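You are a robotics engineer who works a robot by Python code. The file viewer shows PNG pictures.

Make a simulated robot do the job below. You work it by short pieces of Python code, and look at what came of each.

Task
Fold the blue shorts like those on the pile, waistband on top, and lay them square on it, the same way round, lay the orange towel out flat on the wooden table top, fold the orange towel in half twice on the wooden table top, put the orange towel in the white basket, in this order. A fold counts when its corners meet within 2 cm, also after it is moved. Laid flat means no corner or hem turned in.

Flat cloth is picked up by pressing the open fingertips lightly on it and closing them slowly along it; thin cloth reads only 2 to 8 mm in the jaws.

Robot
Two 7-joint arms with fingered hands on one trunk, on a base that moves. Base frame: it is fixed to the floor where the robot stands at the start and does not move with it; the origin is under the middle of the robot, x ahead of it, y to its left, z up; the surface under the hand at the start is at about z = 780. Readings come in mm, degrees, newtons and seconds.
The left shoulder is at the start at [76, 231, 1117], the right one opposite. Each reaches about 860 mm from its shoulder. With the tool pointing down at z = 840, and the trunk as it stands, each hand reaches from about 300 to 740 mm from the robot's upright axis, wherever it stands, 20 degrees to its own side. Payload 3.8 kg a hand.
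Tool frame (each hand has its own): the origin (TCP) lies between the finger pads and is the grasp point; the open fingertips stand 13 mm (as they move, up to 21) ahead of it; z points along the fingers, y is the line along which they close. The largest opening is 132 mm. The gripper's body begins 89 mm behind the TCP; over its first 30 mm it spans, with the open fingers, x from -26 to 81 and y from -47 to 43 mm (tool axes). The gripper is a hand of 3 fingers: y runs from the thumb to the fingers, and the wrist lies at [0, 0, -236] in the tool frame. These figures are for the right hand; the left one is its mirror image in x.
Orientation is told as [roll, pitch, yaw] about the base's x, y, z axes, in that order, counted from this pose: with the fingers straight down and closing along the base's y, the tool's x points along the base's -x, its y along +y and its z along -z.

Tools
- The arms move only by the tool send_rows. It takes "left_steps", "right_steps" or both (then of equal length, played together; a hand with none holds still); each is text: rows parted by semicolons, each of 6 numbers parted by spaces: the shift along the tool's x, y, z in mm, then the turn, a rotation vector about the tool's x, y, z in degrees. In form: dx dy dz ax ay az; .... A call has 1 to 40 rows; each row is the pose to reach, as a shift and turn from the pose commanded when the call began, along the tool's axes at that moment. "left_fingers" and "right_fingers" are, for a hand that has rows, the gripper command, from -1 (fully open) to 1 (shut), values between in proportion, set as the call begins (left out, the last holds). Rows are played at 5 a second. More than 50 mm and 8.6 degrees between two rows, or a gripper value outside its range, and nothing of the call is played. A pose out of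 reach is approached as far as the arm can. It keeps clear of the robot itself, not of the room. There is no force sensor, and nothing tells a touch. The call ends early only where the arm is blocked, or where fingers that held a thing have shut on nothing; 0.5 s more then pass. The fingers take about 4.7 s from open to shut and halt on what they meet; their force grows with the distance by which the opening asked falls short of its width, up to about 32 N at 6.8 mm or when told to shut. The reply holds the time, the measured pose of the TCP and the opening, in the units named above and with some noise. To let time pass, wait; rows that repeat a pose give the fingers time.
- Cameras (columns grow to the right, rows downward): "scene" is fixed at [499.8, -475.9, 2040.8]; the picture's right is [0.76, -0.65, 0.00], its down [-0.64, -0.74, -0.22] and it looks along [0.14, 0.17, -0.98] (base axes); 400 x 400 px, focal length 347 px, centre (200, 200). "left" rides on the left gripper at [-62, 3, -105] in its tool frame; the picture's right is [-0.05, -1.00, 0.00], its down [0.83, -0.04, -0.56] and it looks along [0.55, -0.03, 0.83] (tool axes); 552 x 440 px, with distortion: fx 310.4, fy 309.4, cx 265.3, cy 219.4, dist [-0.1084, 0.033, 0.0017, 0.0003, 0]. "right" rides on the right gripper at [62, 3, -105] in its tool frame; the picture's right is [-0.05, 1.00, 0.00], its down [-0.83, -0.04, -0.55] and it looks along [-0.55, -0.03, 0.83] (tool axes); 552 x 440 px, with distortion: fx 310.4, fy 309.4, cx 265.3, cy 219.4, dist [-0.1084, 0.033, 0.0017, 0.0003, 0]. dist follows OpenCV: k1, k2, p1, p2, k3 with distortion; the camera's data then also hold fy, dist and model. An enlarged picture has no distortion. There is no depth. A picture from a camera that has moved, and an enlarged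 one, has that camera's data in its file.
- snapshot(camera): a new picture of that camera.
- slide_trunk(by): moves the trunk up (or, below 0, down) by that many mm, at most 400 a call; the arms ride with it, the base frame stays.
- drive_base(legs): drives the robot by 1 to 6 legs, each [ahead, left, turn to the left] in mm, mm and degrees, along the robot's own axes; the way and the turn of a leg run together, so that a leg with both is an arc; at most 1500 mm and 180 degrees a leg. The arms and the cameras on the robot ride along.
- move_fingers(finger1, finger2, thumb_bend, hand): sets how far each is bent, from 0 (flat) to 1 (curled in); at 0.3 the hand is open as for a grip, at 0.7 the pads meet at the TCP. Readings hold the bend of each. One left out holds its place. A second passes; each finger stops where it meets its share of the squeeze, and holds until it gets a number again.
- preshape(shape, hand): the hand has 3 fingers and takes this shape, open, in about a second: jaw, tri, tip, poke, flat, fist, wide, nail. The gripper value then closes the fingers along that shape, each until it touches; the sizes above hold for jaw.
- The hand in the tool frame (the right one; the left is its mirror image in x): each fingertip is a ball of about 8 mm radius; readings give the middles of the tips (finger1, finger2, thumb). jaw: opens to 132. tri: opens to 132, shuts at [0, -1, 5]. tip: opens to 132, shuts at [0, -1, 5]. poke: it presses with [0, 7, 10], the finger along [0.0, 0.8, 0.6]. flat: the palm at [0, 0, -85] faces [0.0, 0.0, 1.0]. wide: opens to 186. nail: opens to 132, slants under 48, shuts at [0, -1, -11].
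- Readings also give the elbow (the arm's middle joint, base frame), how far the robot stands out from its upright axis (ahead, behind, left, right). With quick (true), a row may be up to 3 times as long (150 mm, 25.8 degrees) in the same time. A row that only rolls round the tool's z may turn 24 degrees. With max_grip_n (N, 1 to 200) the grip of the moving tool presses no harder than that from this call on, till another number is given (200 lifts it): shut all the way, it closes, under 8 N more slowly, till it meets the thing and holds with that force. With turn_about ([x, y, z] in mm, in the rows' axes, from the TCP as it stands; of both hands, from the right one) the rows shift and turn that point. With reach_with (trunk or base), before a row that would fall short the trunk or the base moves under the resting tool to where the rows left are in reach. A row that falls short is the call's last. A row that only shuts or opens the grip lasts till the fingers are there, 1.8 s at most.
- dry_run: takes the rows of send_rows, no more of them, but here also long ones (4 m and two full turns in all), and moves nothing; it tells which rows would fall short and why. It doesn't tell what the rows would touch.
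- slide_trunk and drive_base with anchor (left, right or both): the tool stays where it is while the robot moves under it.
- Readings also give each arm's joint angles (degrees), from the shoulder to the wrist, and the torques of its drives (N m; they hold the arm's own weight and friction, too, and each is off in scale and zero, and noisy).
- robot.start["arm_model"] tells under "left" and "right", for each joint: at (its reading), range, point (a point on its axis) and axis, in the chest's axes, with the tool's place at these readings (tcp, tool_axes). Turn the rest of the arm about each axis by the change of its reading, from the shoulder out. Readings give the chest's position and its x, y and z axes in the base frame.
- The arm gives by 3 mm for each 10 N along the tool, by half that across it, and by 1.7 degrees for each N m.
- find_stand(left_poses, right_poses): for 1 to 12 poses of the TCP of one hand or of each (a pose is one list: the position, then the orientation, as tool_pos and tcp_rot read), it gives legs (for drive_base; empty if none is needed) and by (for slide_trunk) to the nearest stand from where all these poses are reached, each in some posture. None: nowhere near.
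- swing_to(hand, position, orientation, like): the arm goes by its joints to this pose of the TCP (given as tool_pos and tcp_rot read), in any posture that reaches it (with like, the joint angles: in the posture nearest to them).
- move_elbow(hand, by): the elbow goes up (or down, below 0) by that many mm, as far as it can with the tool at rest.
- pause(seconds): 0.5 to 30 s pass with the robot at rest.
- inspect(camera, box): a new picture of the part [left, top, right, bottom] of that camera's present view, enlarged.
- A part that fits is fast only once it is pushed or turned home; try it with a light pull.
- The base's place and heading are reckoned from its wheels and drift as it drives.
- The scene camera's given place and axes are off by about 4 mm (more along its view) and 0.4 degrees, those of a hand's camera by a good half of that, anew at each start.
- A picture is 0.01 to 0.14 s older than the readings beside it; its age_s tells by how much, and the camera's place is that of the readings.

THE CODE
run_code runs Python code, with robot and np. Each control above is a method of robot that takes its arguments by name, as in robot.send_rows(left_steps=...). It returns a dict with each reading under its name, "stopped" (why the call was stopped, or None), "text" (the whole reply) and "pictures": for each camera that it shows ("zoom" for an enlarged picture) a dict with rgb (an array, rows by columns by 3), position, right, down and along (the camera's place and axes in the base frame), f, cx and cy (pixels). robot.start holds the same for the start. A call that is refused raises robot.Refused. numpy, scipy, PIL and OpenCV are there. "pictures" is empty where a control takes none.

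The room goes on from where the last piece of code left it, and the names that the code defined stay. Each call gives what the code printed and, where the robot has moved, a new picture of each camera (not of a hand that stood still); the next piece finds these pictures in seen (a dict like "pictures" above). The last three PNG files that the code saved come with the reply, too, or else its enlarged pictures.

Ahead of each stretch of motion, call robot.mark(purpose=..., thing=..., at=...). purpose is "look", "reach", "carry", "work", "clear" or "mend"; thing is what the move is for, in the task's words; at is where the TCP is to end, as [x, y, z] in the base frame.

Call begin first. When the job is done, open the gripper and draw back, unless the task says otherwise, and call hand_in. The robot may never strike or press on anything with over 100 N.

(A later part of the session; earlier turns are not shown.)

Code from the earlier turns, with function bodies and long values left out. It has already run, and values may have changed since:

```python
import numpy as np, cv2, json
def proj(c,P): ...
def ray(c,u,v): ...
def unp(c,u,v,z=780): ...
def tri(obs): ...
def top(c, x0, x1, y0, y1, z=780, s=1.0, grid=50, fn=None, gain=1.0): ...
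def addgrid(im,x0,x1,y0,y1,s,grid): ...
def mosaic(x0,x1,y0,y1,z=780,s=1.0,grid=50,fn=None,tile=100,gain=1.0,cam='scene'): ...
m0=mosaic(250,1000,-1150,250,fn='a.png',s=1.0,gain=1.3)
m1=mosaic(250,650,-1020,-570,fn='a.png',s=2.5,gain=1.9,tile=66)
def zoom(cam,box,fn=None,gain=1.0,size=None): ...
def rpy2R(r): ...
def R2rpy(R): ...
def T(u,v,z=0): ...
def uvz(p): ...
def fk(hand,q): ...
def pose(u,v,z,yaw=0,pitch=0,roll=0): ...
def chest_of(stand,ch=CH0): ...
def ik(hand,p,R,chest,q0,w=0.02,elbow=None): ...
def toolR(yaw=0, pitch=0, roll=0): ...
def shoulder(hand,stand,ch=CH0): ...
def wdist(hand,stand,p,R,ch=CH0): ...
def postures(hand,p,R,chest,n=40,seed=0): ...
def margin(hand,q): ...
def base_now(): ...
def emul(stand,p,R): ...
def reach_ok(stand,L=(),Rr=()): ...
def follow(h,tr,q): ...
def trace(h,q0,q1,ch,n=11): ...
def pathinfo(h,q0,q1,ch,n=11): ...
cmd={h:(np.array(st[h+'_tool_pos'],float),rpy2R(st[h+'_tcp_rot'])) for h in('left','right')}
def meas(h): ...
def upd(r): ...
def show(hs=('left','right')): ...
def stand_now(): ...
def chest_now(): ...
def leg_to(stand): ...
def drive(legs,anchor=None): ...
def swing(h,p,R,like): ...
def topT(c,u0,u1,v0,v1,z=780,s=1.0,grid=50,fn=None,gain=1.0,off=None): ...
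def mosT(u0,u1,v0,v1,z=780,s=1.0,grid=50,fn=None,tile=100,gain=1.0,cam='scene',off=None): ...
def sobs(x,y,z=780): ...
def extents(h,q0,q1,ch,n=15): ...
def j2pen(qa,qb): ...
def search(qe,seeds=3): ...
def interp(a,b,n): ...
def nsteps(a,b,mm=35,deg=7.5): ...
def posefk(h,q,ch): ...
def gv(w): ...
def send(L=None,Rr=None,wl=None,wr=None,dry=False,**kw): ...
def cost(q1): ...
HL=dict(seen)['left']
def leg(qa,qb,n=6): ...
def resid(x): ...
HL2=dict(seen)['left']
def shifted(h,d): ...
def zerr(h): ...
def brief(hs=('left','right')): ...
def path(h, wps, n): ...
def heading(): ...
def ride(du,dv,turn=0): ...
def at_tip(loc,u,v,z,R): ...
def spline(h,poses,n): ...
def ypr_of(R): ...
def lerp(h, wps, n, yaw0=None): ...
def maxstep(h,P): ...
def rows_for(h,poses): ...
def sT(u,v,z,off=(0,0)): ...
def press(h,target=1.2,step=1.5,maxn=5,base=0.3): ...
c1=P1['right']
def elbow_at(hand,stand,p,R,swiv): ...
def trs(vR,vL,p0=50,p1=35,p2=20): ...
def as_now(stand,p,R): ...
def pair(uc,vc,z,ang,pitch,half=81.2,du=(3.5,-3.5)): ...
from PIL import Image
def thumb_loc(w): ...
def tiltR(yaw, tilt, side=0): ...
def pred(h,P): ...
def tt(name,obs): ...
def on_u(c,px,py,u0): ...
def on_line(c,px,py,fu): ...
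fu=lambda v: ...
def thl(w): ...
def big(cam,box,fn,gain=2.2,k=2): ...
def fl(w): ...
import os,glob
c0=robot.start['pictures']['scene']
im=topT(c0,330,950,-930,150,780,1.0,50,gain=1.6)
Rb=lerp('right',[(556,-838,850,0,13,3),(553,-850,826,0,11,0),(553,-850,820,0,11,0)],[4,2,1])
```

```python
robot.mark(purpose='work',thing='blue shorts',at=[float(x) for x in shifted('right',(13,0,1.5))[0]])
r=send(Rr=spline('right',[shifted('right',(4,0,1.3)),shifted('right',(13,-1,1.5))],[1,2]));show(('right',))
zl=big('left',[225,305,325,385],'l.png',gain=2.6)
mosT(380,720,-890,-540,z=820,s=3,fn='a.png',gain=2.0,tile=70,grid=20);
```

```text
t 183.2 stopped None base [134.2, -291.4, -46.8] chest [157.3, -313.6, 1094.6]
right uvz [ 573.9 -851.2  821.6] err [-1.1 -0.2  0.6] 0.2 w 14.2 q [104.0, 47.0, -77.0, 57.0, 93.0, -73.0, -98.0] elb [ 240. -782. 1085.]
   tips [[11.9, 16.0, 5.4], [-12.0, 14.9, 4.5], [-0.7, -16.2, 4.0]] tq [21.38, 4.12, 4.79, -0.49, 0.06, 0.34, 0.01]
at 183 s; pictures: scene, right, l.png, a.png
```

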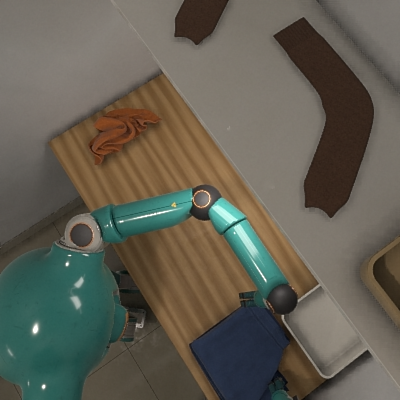

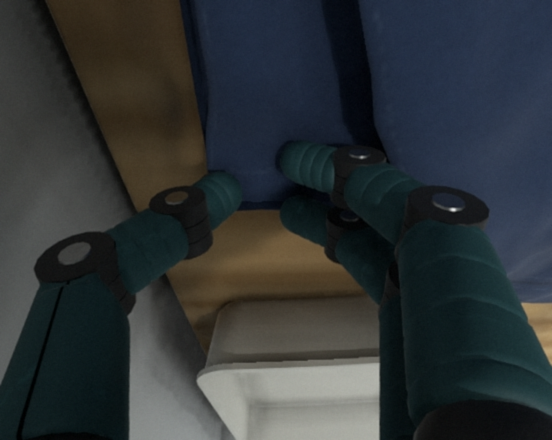

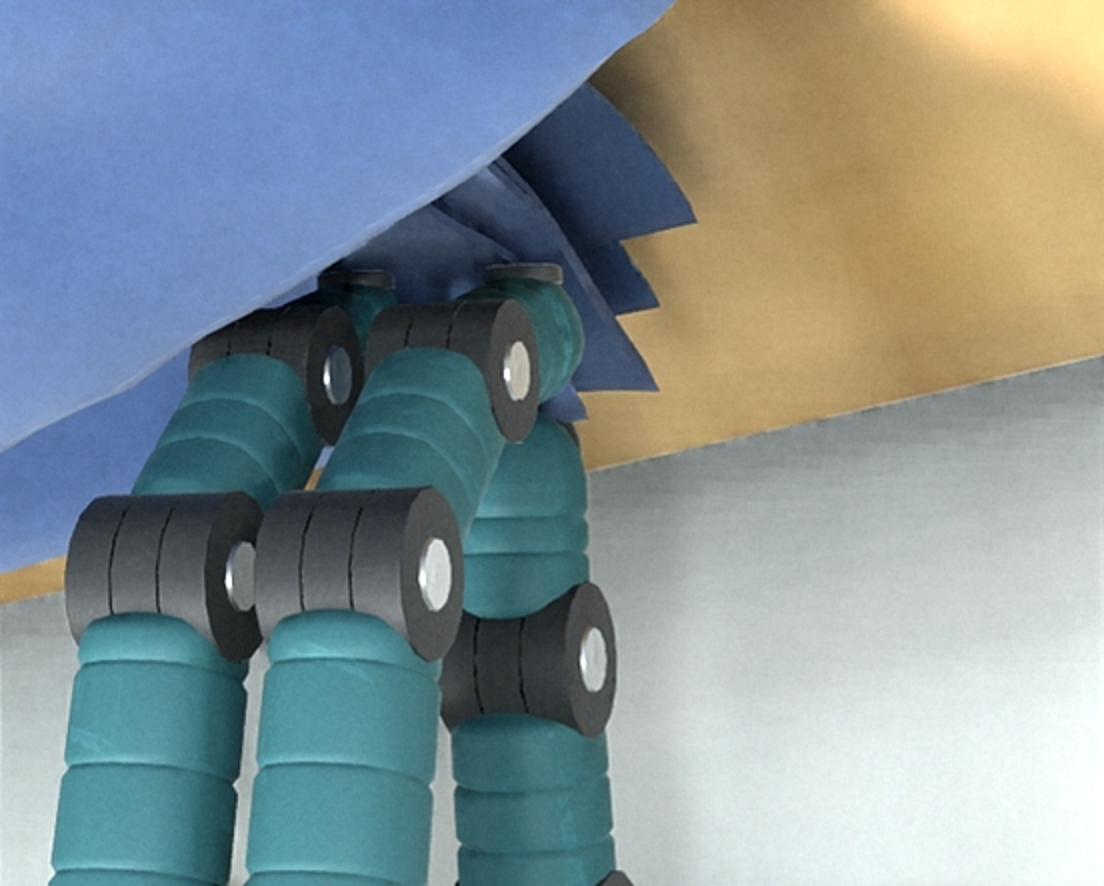

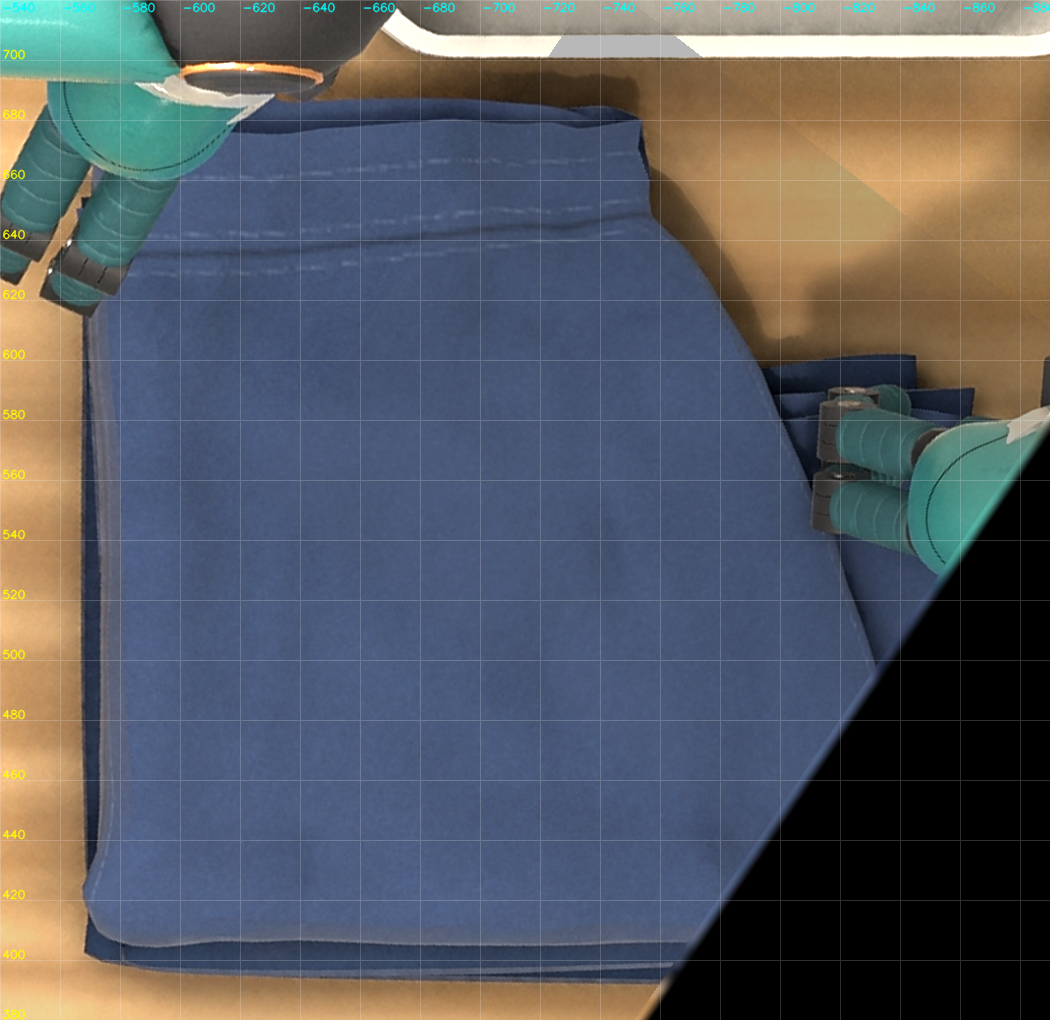

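```python
print(m0.shape,m1.shape)
for k in ['z1','z2','za','zb','zc','zs','zt','z3','p3','p4','p5','HL','HL2','HR','cl','zA','zB','zC','c1']:
    v=globals()[k];print(k,v['rgb'].shape,uvz(v['position']).round())
W_=Image.new('RGB',(5*330,4*270))
for i,k in enumerate(['z1','z2','za','zb','zc','zs','zt','z3','p3','p4','p5','HL','HL2','HR','cl','zA','zB','zC','c1']):
    v=globals()[k];W_.paste(Image.fromarray(np.clip(v['rgb']*1.6,0,255).astype(np.uint8)).resize((330,270)),((i%5)*330,(i//5)*270))
W_.save('a.png')
Image.fromarray(m0).save('b.png')
```

```text
(750, 1400, 3) (1000, 1125, 3)
z1 (443, 552, 3) [ 527.  208. 1204.]
z2 (443, 552, 3) [ 318. -230. 1160.]
za (443, 552, 3) [ 541. -524.  936.]
zb (443, 552, 3) [ 547. -239.  937.]
zc (443, 552, 3) [ 527.  208. 1204.]
zs (400, 400, 3) [ 550. -416. 2041.]
zt (400, 400, 3) [ 550. -416. 2041.]
z3 (400, 400, 3) [ 550. -416. 2041.]
p3 (443, 552, 3) [ 259. -493. 1160.]
p4 (443, 552, 3) [ 259. -493. 1160.]
p5 (443, 552, 3) [ 692. -274. 1204.]
HL (440, 552, 3) [ 832.  -48. 1075.]
HL2 (440, 552, 3) [ 931.   54. 1018.]
HR (440, 552, 3) [ 394.  -45. 1005.]
cl (440, 552, 3) [ 907. -510.  926.]
zA (443, 552, 3) [ 781. -481.  911.]
zB (443, 552, 3) [ 753. -464.  972.]
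zC (443, 552, 3) [ 774. -478.  910.]
c1 (440, 552, 3) [ 259. -493. 1160.]
at 183 s; pictures: a.png, b.png
```

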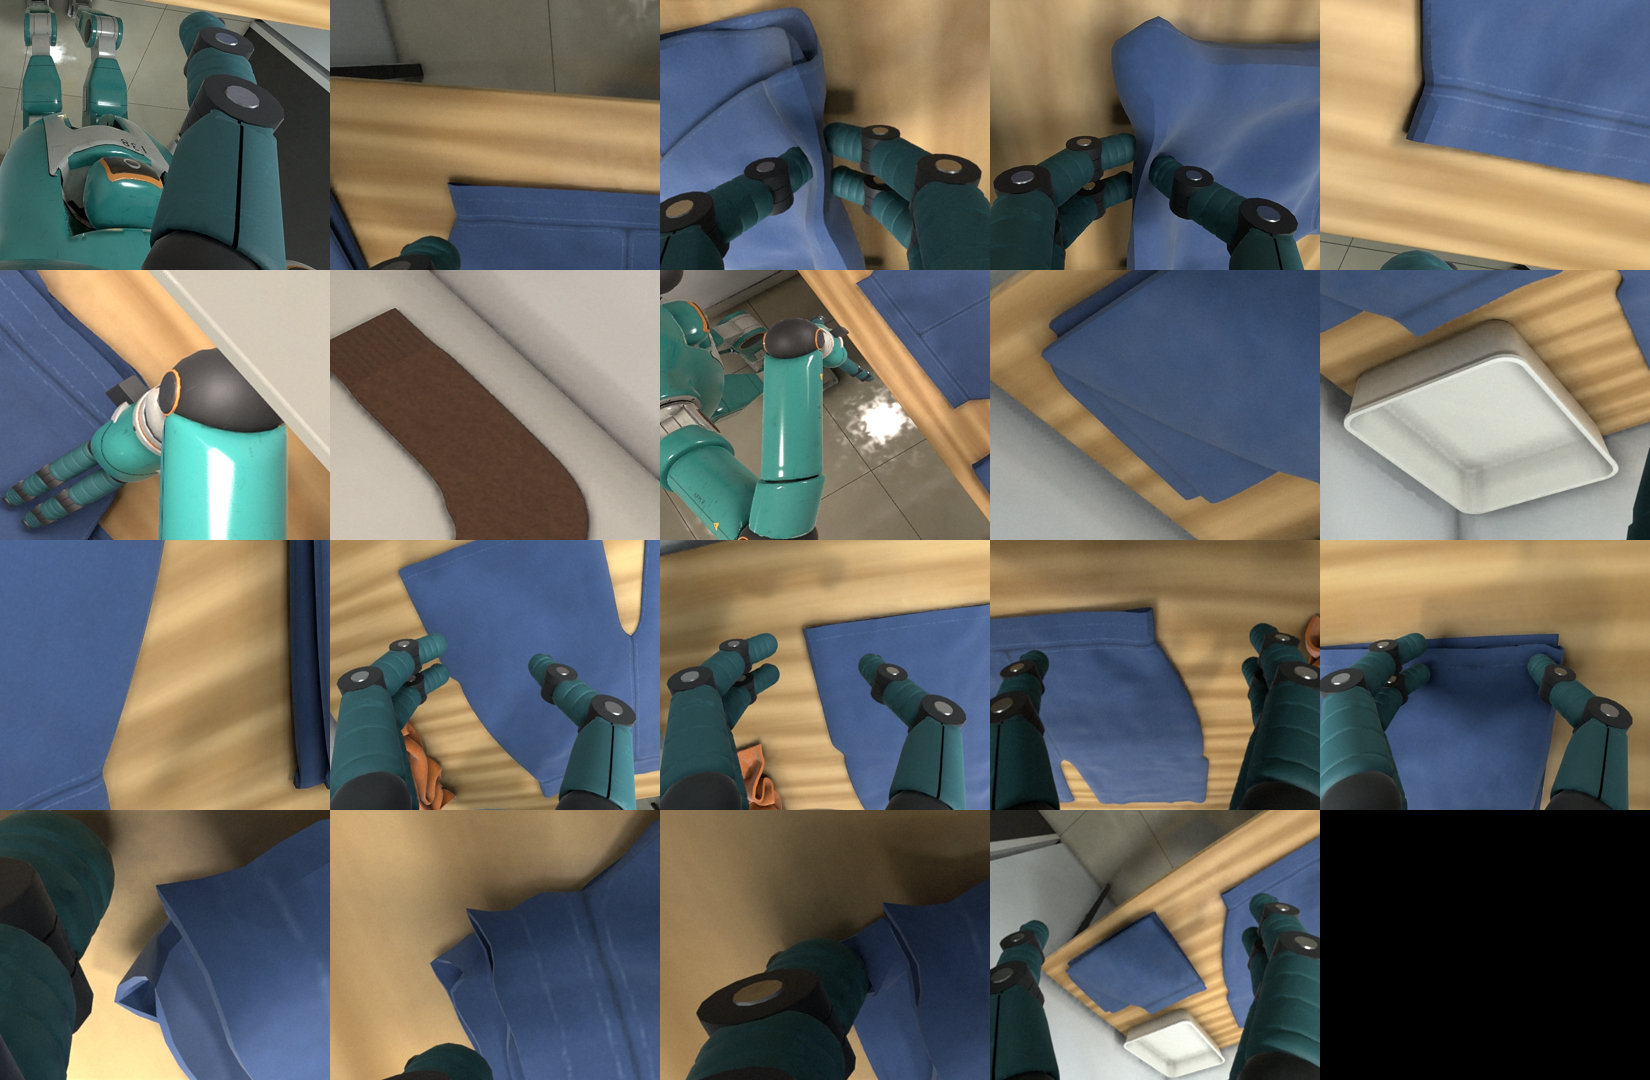

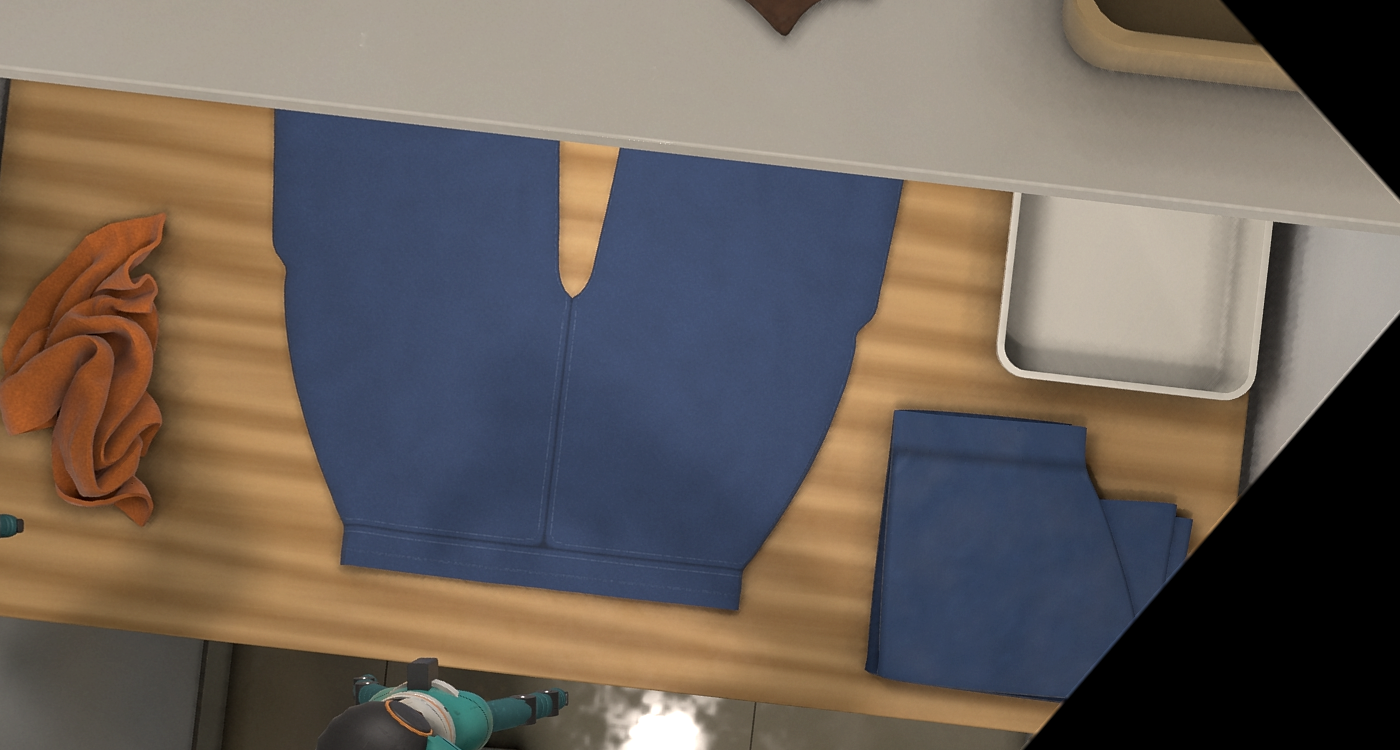

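```python
print(uvz(unp(HL,117,52,783)).round(),uvz(unp(HL,503,153,783)).round(),uvz(unp(HL2,239,142,783)).round(),uvz(unp(HL,357,416,783)).round())
Image.fromarray(topT(HL,400,1000,-350,150,783,1.5,50,gain=1.6)).save('a.png')
Image.fromarray(topT(c1,350,720,-900,-530,805,2.5,50,gain=2.0)).save('b.png')
```

```text
[924.  86. 783.] [ 740. -232.  783.] [928.  86. 783.] [427. -37. 783.]
at 183 s; pictures: a.png, b.png
```

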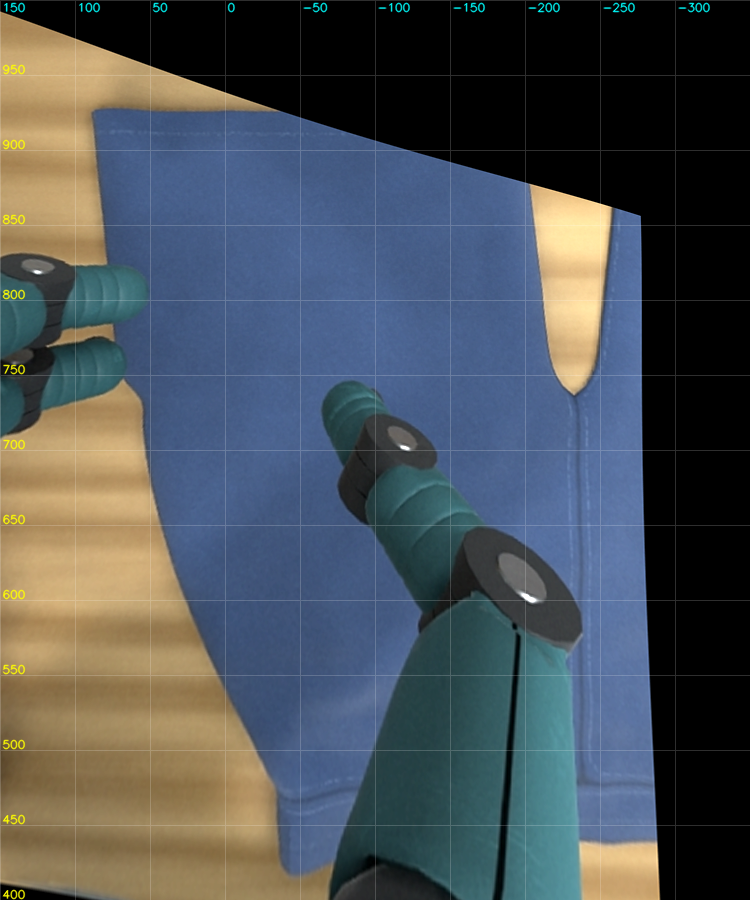

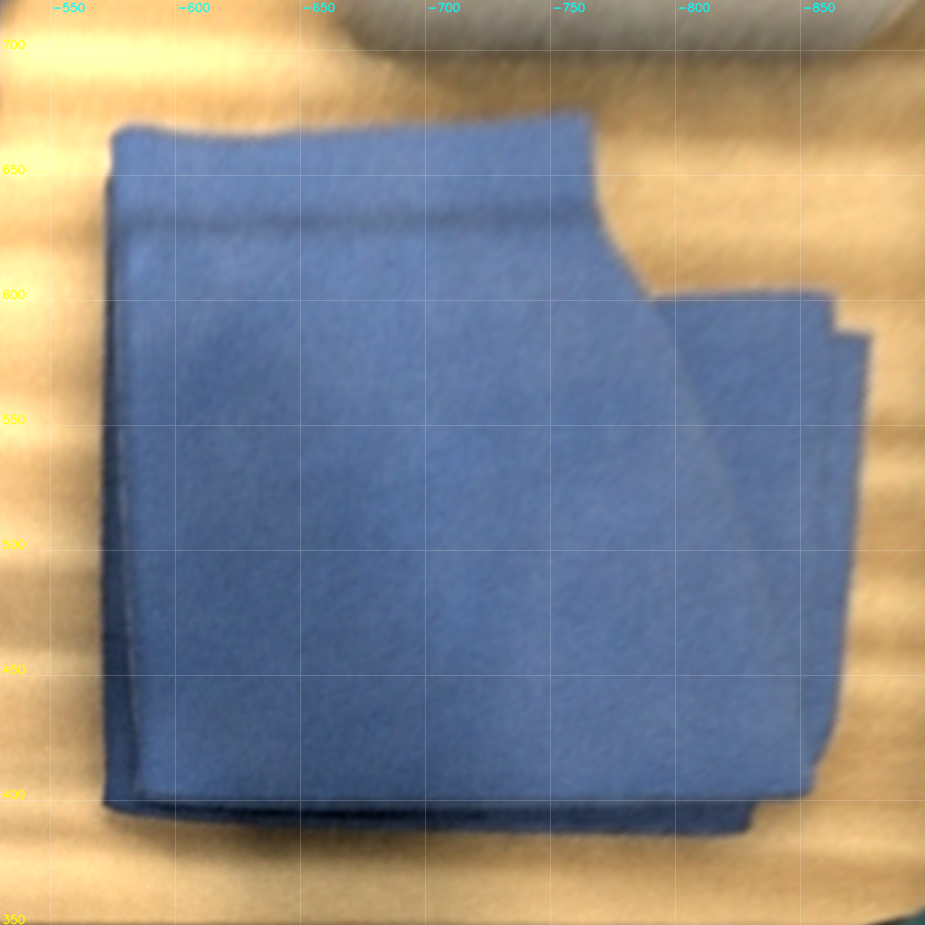

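```python
def Ryz(y,z):
    z=T(*z);z=z/np.linalg.norm(z);y=T(*y);y=y-z*(y@z);y/=np.linalg.norm(y);return np.c_[np.cross(y,z),y,z]
Rw=Ryz((0.0,0.85,0.52),(0.5,0.44,-0.745))
print(np.round(ypr_of(Rw),1))
pre=at_tip(thl(85),679,-784,793,Rw)
Rb=spline('right',[shifted('right',(0,4,28)),(T(615,-795,870),toolR(-4,22,14)),at_tip(thl(85),672,-792,820,Rw),pre],[2,4,5,3])
print(maxstep('right',Rb))
for i,(p,R) in enumerate(Rb):
    w=min(85,14+5.6*(i+0.0));print(uvz(p).round(),'wrist',uvz(p-236*R[:,2]).round(),'thumb',uvz(p+R@thl(w)).round(),'fing',uvz(p+R@fl(w)).round())
pred('right',Rb)
send(Rr=Rb,dry=True);
```

```text
[-0.4 30.  30.6]
(np.float64(21.4), np.float64(4.8))
[ 575. -850.  837.] wrist [ 530. -850. 1069.] thumb [ 575. -866.  833.] fing [ 576. -835.  833.]
[ 575. -847.  849.] wrist [ 530. -847. 1081.] thumb [ 575. -866.  845.] fing [ 576. -830.  844.]
[ 579. -839.  857.] wrist [ 524. -853. 1086.] thumb [ 579. -860.  851.] fing [ 581. -819.  853.]
[ 590. -825.  864.] wrist [ 523. -852. 1088.] thumb [ 590. -848.  856.] fing [ 592. -801.  862.]
[ 603. -809.  868.] wrist [ 525. -849. 1087.] thumb [ 602. -834.  859.] fing [ 606. -783.  869.]
[ 615. -795.  870.] wrist [ 527. -848. 1082.] thumb [ 614. -823.  858.] fing [ 619. -767.  873.]
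[ 627. -784.  869.] wrist [ 532. -848. 1075.] thumb [ 626. -814.  855.] fing [ 631. -753.  875.]
[ 640. -773.  866.] wrist [ 539. -848. 1066.] thumb [ 640. -805.  849.] fing [ 644. -740.  874.]
[ 653. -764.  861.] wrist [ 547. -848. 1054.] thumb [ 654. -797.  841.] fing [ 657. -728.  872.]
[ 664. -755.  855.] wrist [ 552. -850. 1040.] thumb [ 665. -790.  833.] fing [ 667. -718.  870.]
[ 671. -750.  850.] wrist [ 552. -854. 1026.] thumb [ 672. -786.  824.] fing [ 673. -711.  868.]
[ 674. -746.  842.] wrist [ 556. -850. 1018.] thumb [ 675. -784.  815.] fing [ 677. -705.  862.]
[ 677. -743.  833.] wrist [ 558. -847. 1009.] thumb [ 678. -784.  805.] fing [ 679. -700.  854.]
[ 678. -742.  823.] wrist [ 559. -846.  999.] thumb [ 679. -784.  793.] fing [ 680. -697.  845.]
right [ 575. -850.  837.] [105.  47. -76.  57.  94. -74. -98.] 0.0 elb [ 240. -782. 1093.]
right [ 579. -839.  857.] [105.  49. -74.  59.  96. -75. -96.] 0.0 elb [ 232. -786. 1098.]
right [ 603. -809.  868.] [104.  48. -70.  59. 101. -72. -94.] 0.0 elb [ 233. -786. 1091.]
right [ 627. -784.  869.] [102.  46. -67.  57. 105. -69. -94.] 0.0 elb [ 241. -780. 1078.]
right [ 653. -764.  861.] [100.  41. -64.  50. 109. -67. -98.] 0.0 elb [ 259. -767. 1061.]
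right [ 671. -750.  850.] [  98.   37.  -60.   44.  113.  -66. -104.] 0.0 elb [ 271. -755. 1042.]
right [ 677. -743.  833.] [  97.   35.  -61.   42.  113.  -65. -105.] 0.0 elb [ 278. -747. 1035.]
right [ 678. -742.  823.] [  96.   34.  -61.   40.  113.  -65. -106.] 0.0 elb [ 280. -744. 1030.]
every row is in reach
right fingertips at the last pose, as now bent (base frame): [[583.0, -795.0, 822.0], [603.0, -804.0, 832.0], [589.0, -826.0, 811.0]]
at 183 s; pictures: scene
```

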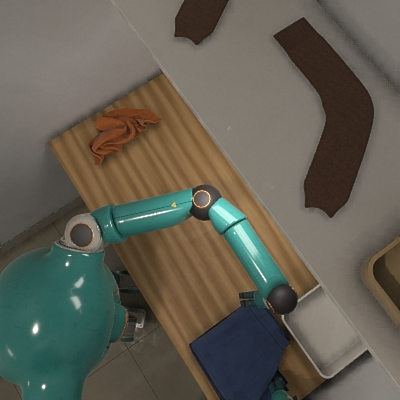

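```python
Rw=Ryz((-0.11,0.87,0.47),(0.5,0.44,-0.745))
print(np.round(ypr_of(Rw),1))
pre=at_tip(thl(85),678,-783,793,Rw)
Rb=spline('right',[shifted('right',(0,3,30)),(T(615,-795,872),toolR(2,22,14)),at_tip(thl(85),671,-790,820,Rw),pre],[2,4,5,3])
print(maxstep('right',Rb),uvz(pre[0]+Rw@(fl(85)+[-12,0,0])).round(),uvz(pre[0]+Rw@(fl(85)+[12,0,0])).round())
robot.mark(purpose='reach',thing='blue shorts',at=[float(x) for x in pre[0]])
r=send(Rr=Rb,wr=85);show(('right',))
zr=big('right',[90,110,300,280],'r.png',gain=2.4)
c=robot.snapshot(camera='left')['pictures']['left'];uv=proj(c,T(680,-765,800));print(uv)
zl=big('left',[uv[0]-50,uv[1]-40,uv[0]+50,uv[1]+40],'l.png',gain=2.6)
mosT(560,720,-890,-700,z=800,s=5,fn='a.png',gain=2.2,tile=50,grid=20);
```

```text
[ 6.6 30.  30.6]
(np.float64(21.8), np.float64(4.4)) [ 679. -695.  845.] [ 658. -691.  833.]
t 186.5 stopped None base [134.2, -291.4, -46.8] chest [157.1, -313.5, 1095.8]
right uvz [ 670.1 -740.1  819.1] err [-1.  -0.5 -0.7] 0.3 w 82.7 q [94.0, 35.0, -59.0, 44.0, 111.0, -64.0, -111.0] elb [ 270. -750. 1024.]
   tips [[11.6, 49.5, 5.9], [-12.4, 49.6, 5.1], [0.0, -51.3, 4.1]] tq [21.4, 4.7, 4.49, 1.25, 0.37, 0.35, 0.01]
[321.14280818 274.83352297]
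at 186 s; pictures: scene, right, r.png, l.png, a.png
```

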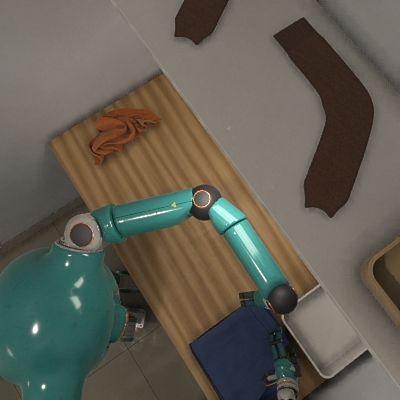

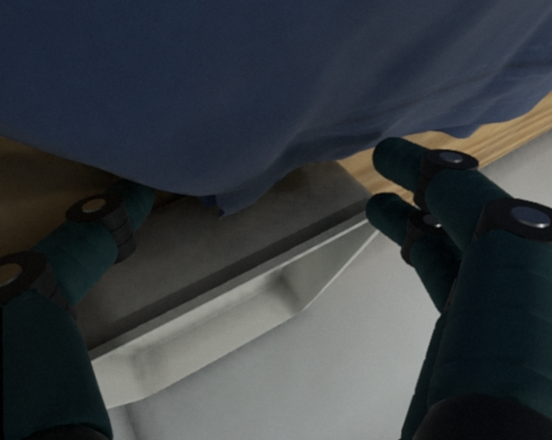

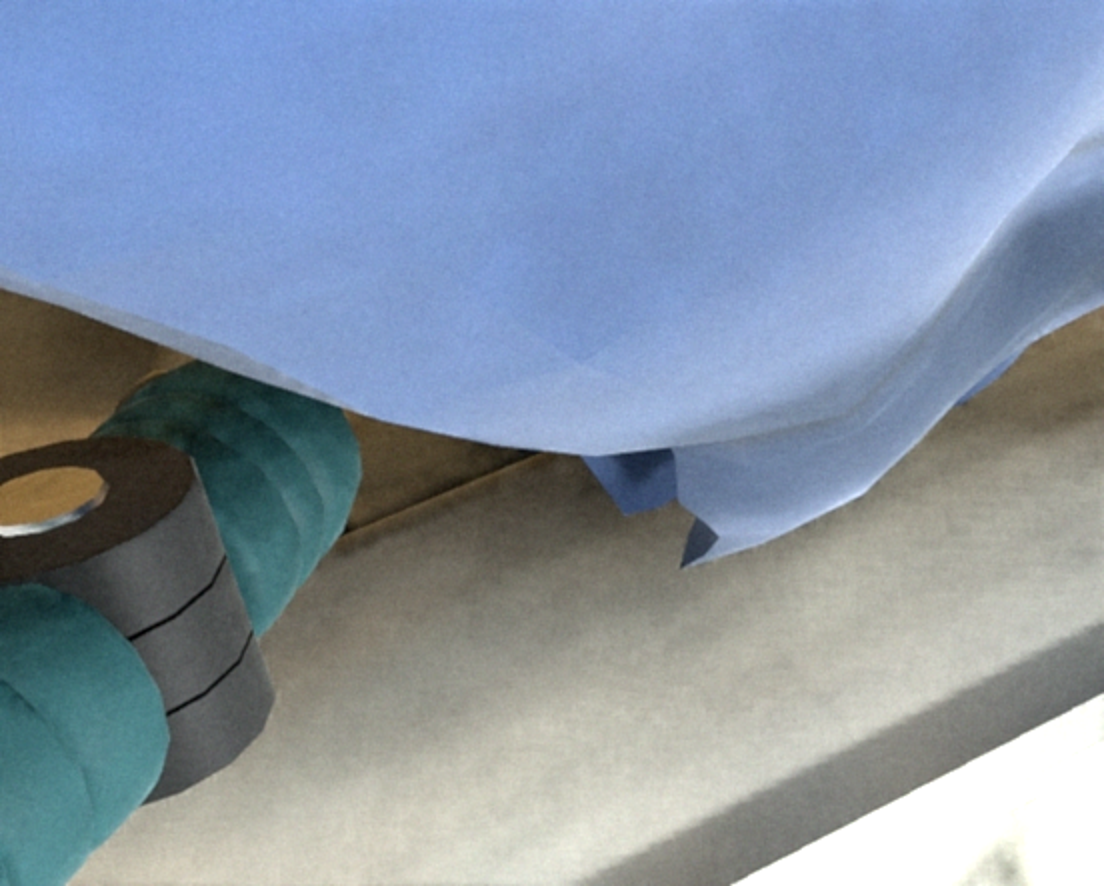

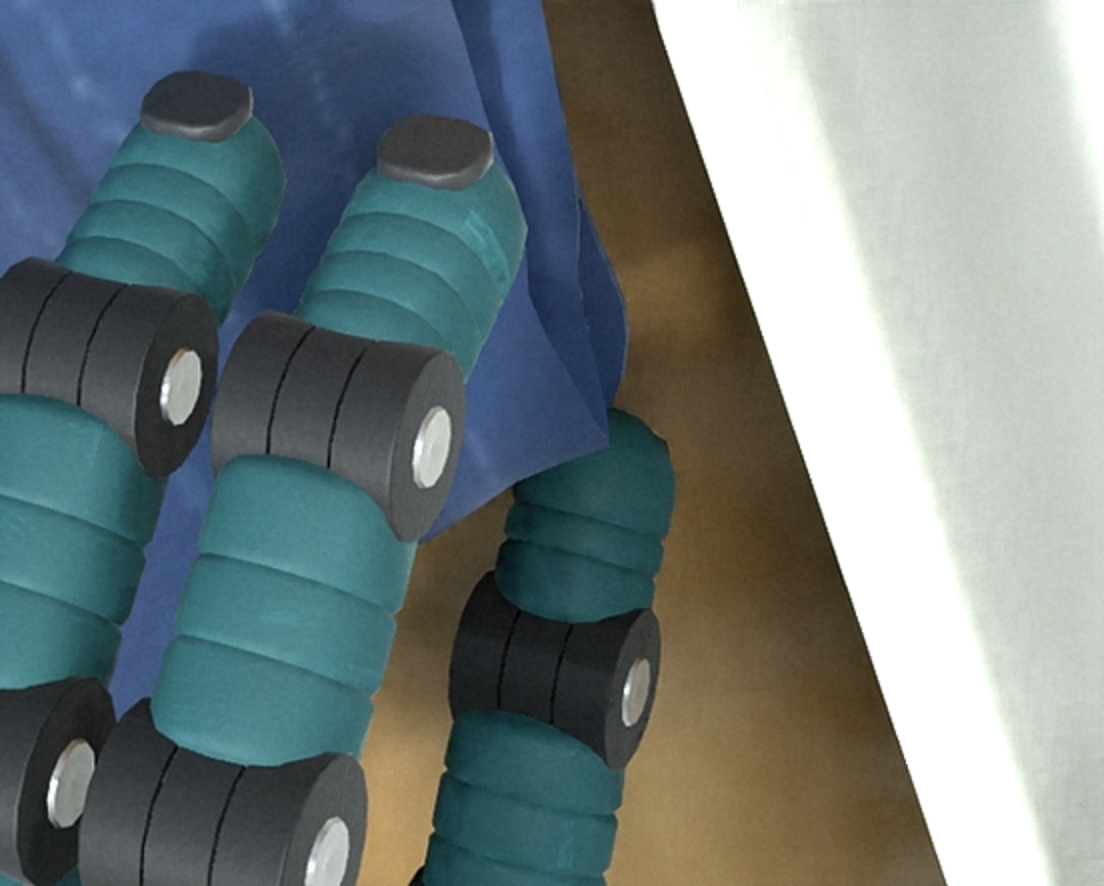

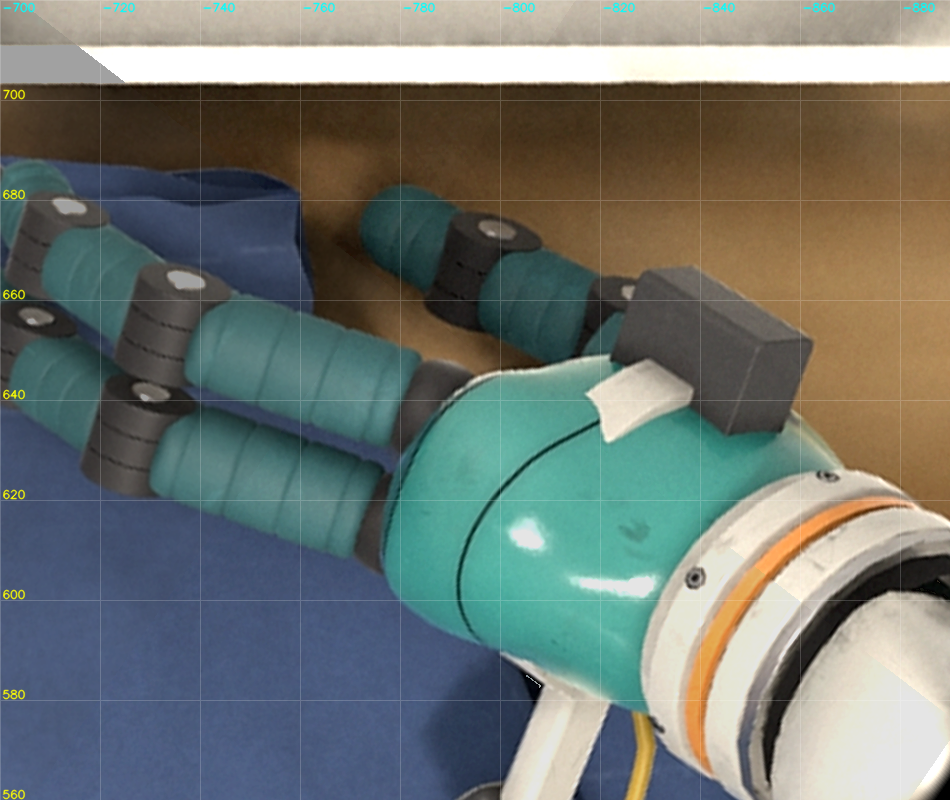

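```python
W=[at_tip(thl(84),680,-768,791.5,Rw),at_tip(thl(84),680,-754,791.5,Rw),at_tip(thl(84),678,-749,801,Rw),at_tip(thl(84),673,-743,816,Rw)]
Rb=spline('right',W,[2,2,2,2])
robot.mark(purpose='reach',thing='blue shorts',at=[float(x) for x in Rb[-1][0]])
r=send(Rr=Rb);show(('right',))
zr=big('right',[90,110,300,280],'r.png',gain=2.4)
zl=big('left',[uv[0]-55,uv[1]-55,uv[0]+45,uv[1]+25],'l.png',gain=2.6)
mosT(560,720,-840,-650,z=815,s=5,fn='a.png',gain=2.2,tile=50,grid=20);
```

```text
t 188.6 stopped None base [134.2, -291.4, -46.8] chest [157.3, -313.8, 1094.7]
right uvz [ 665.3 -700.7  842.8] err [-0.8 -0.7  0.2] 0.3 w 82.7 q [95.0, 40.0, -62.0, 60.0, 109.0, -59.0, -99.0] elb [ 251. -768. 1035.]
   tips [[11.6, 49.5, 5.9], [-12.4, 49.6, 5.1], [0.2, -51.4, 4.1]] tq [21.36, 3.7, 5.43, 0.82, 0.46, 0.26, -0.04]
at 189 s; pictures: scene, right, r.png, l.png, a.png
```

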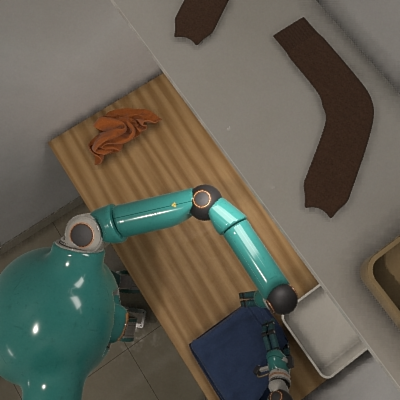

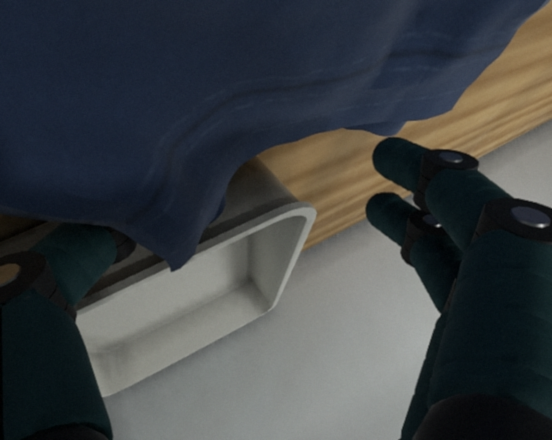

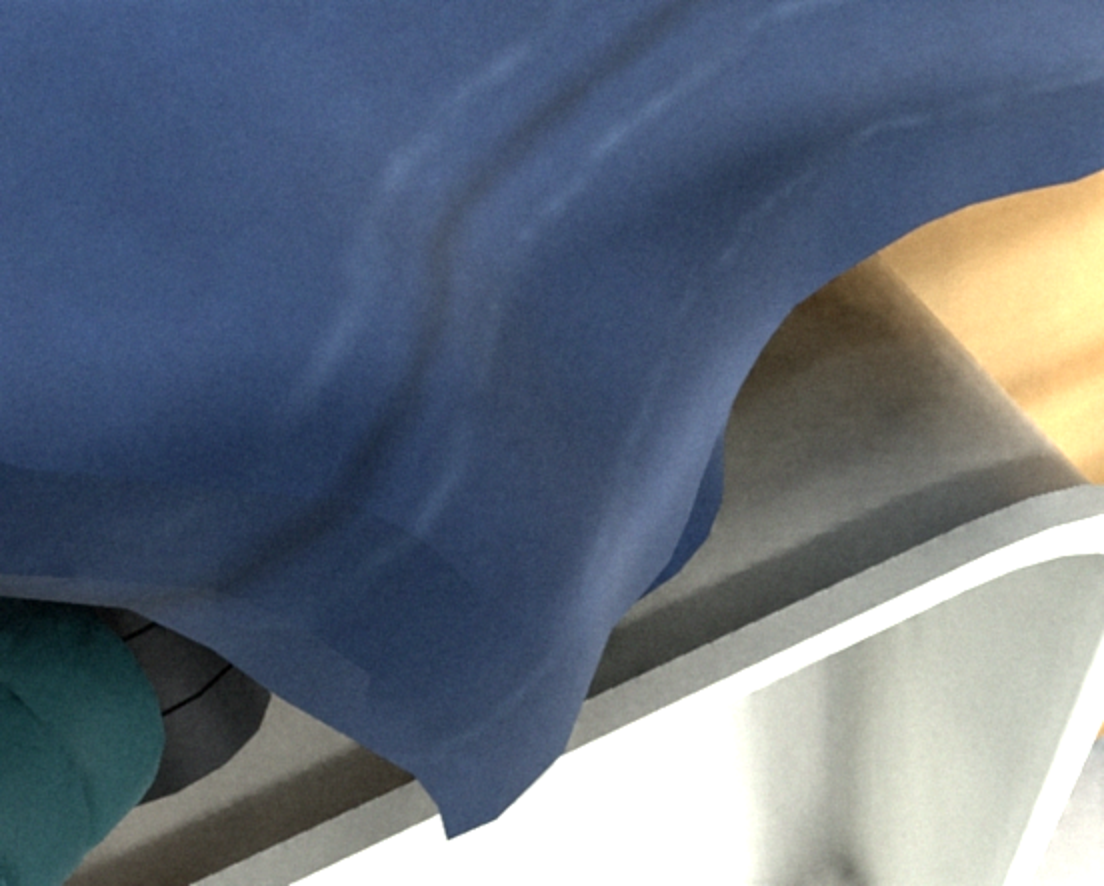

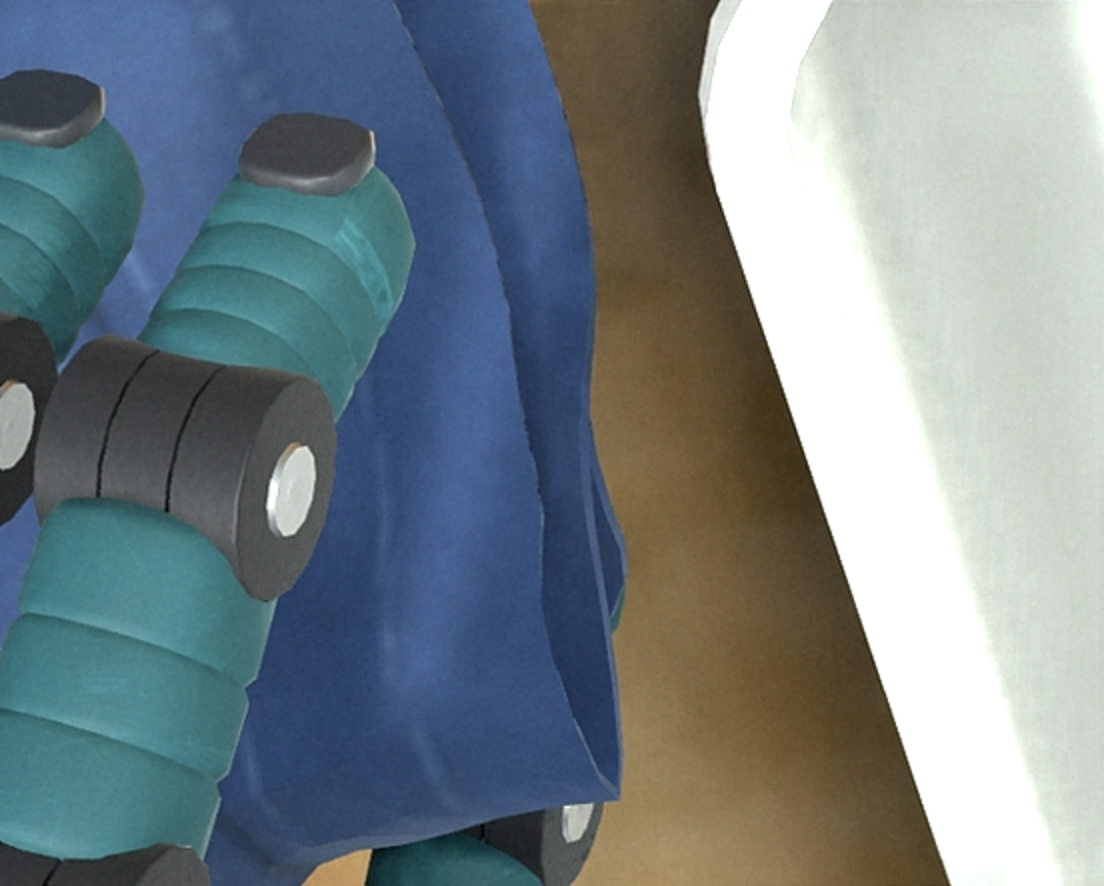

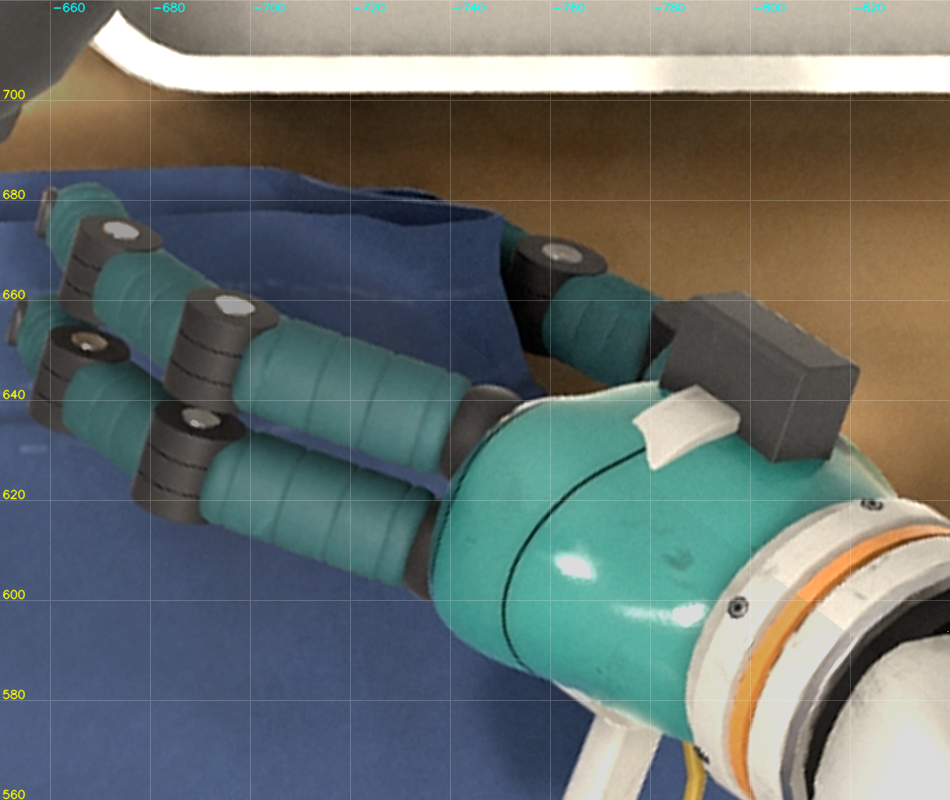

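```python
Rb=[]
n=16
for i in range(1,n+1):
    f=i/n; w=max(6,83-28*0.2*i)
    Rb.append(at_tip(thl(w),673-4*min(1,f*2),-743+3*min(1,f*2),816+8*min(1,f*2),Rw))
robot.mark(purpose='reach',thing='blue shorts',at=[float(x) for x in Rb[-1][0]])
r=send(Rr=Rb,wr=0);show(('right',))
zr=big('right',[150,90,390,290],'r.png',gain=2.4)
zl=big('left',[uv[0]-55,uv[1]-45,uv[0]+45,uv[1]+35],'l.png',gain=2.6)
mosT(380,720,-890,-540,z=820,s=3,fn='a.png',gain=2.0,tile=70,grid=20);
```

```text
t 192.3 stopped None base [134.2, -291.4, -46.8] chest [157.2, -313.7, 1094.7]
right uvz [ 665.5 -731.6  832.7] err [-0.5 -0.  -0.1] 0.2 w 0.0 q [95.0, 38.0, -60.0, 51.0, 111.0, -63.0, -107.0] elb [ 260. -760. 1030.]
   tips [[12.0, 6.0, 6.4], [-11.5, 4.8, 6.1], [0.1, -11.8, 5.0]] tq [21.78, 4.96, 4.73, 1.34, 0.33, 0.38, 0.02]
at 192 s; pictures: scene, right, r.png, l.png, a.png
```

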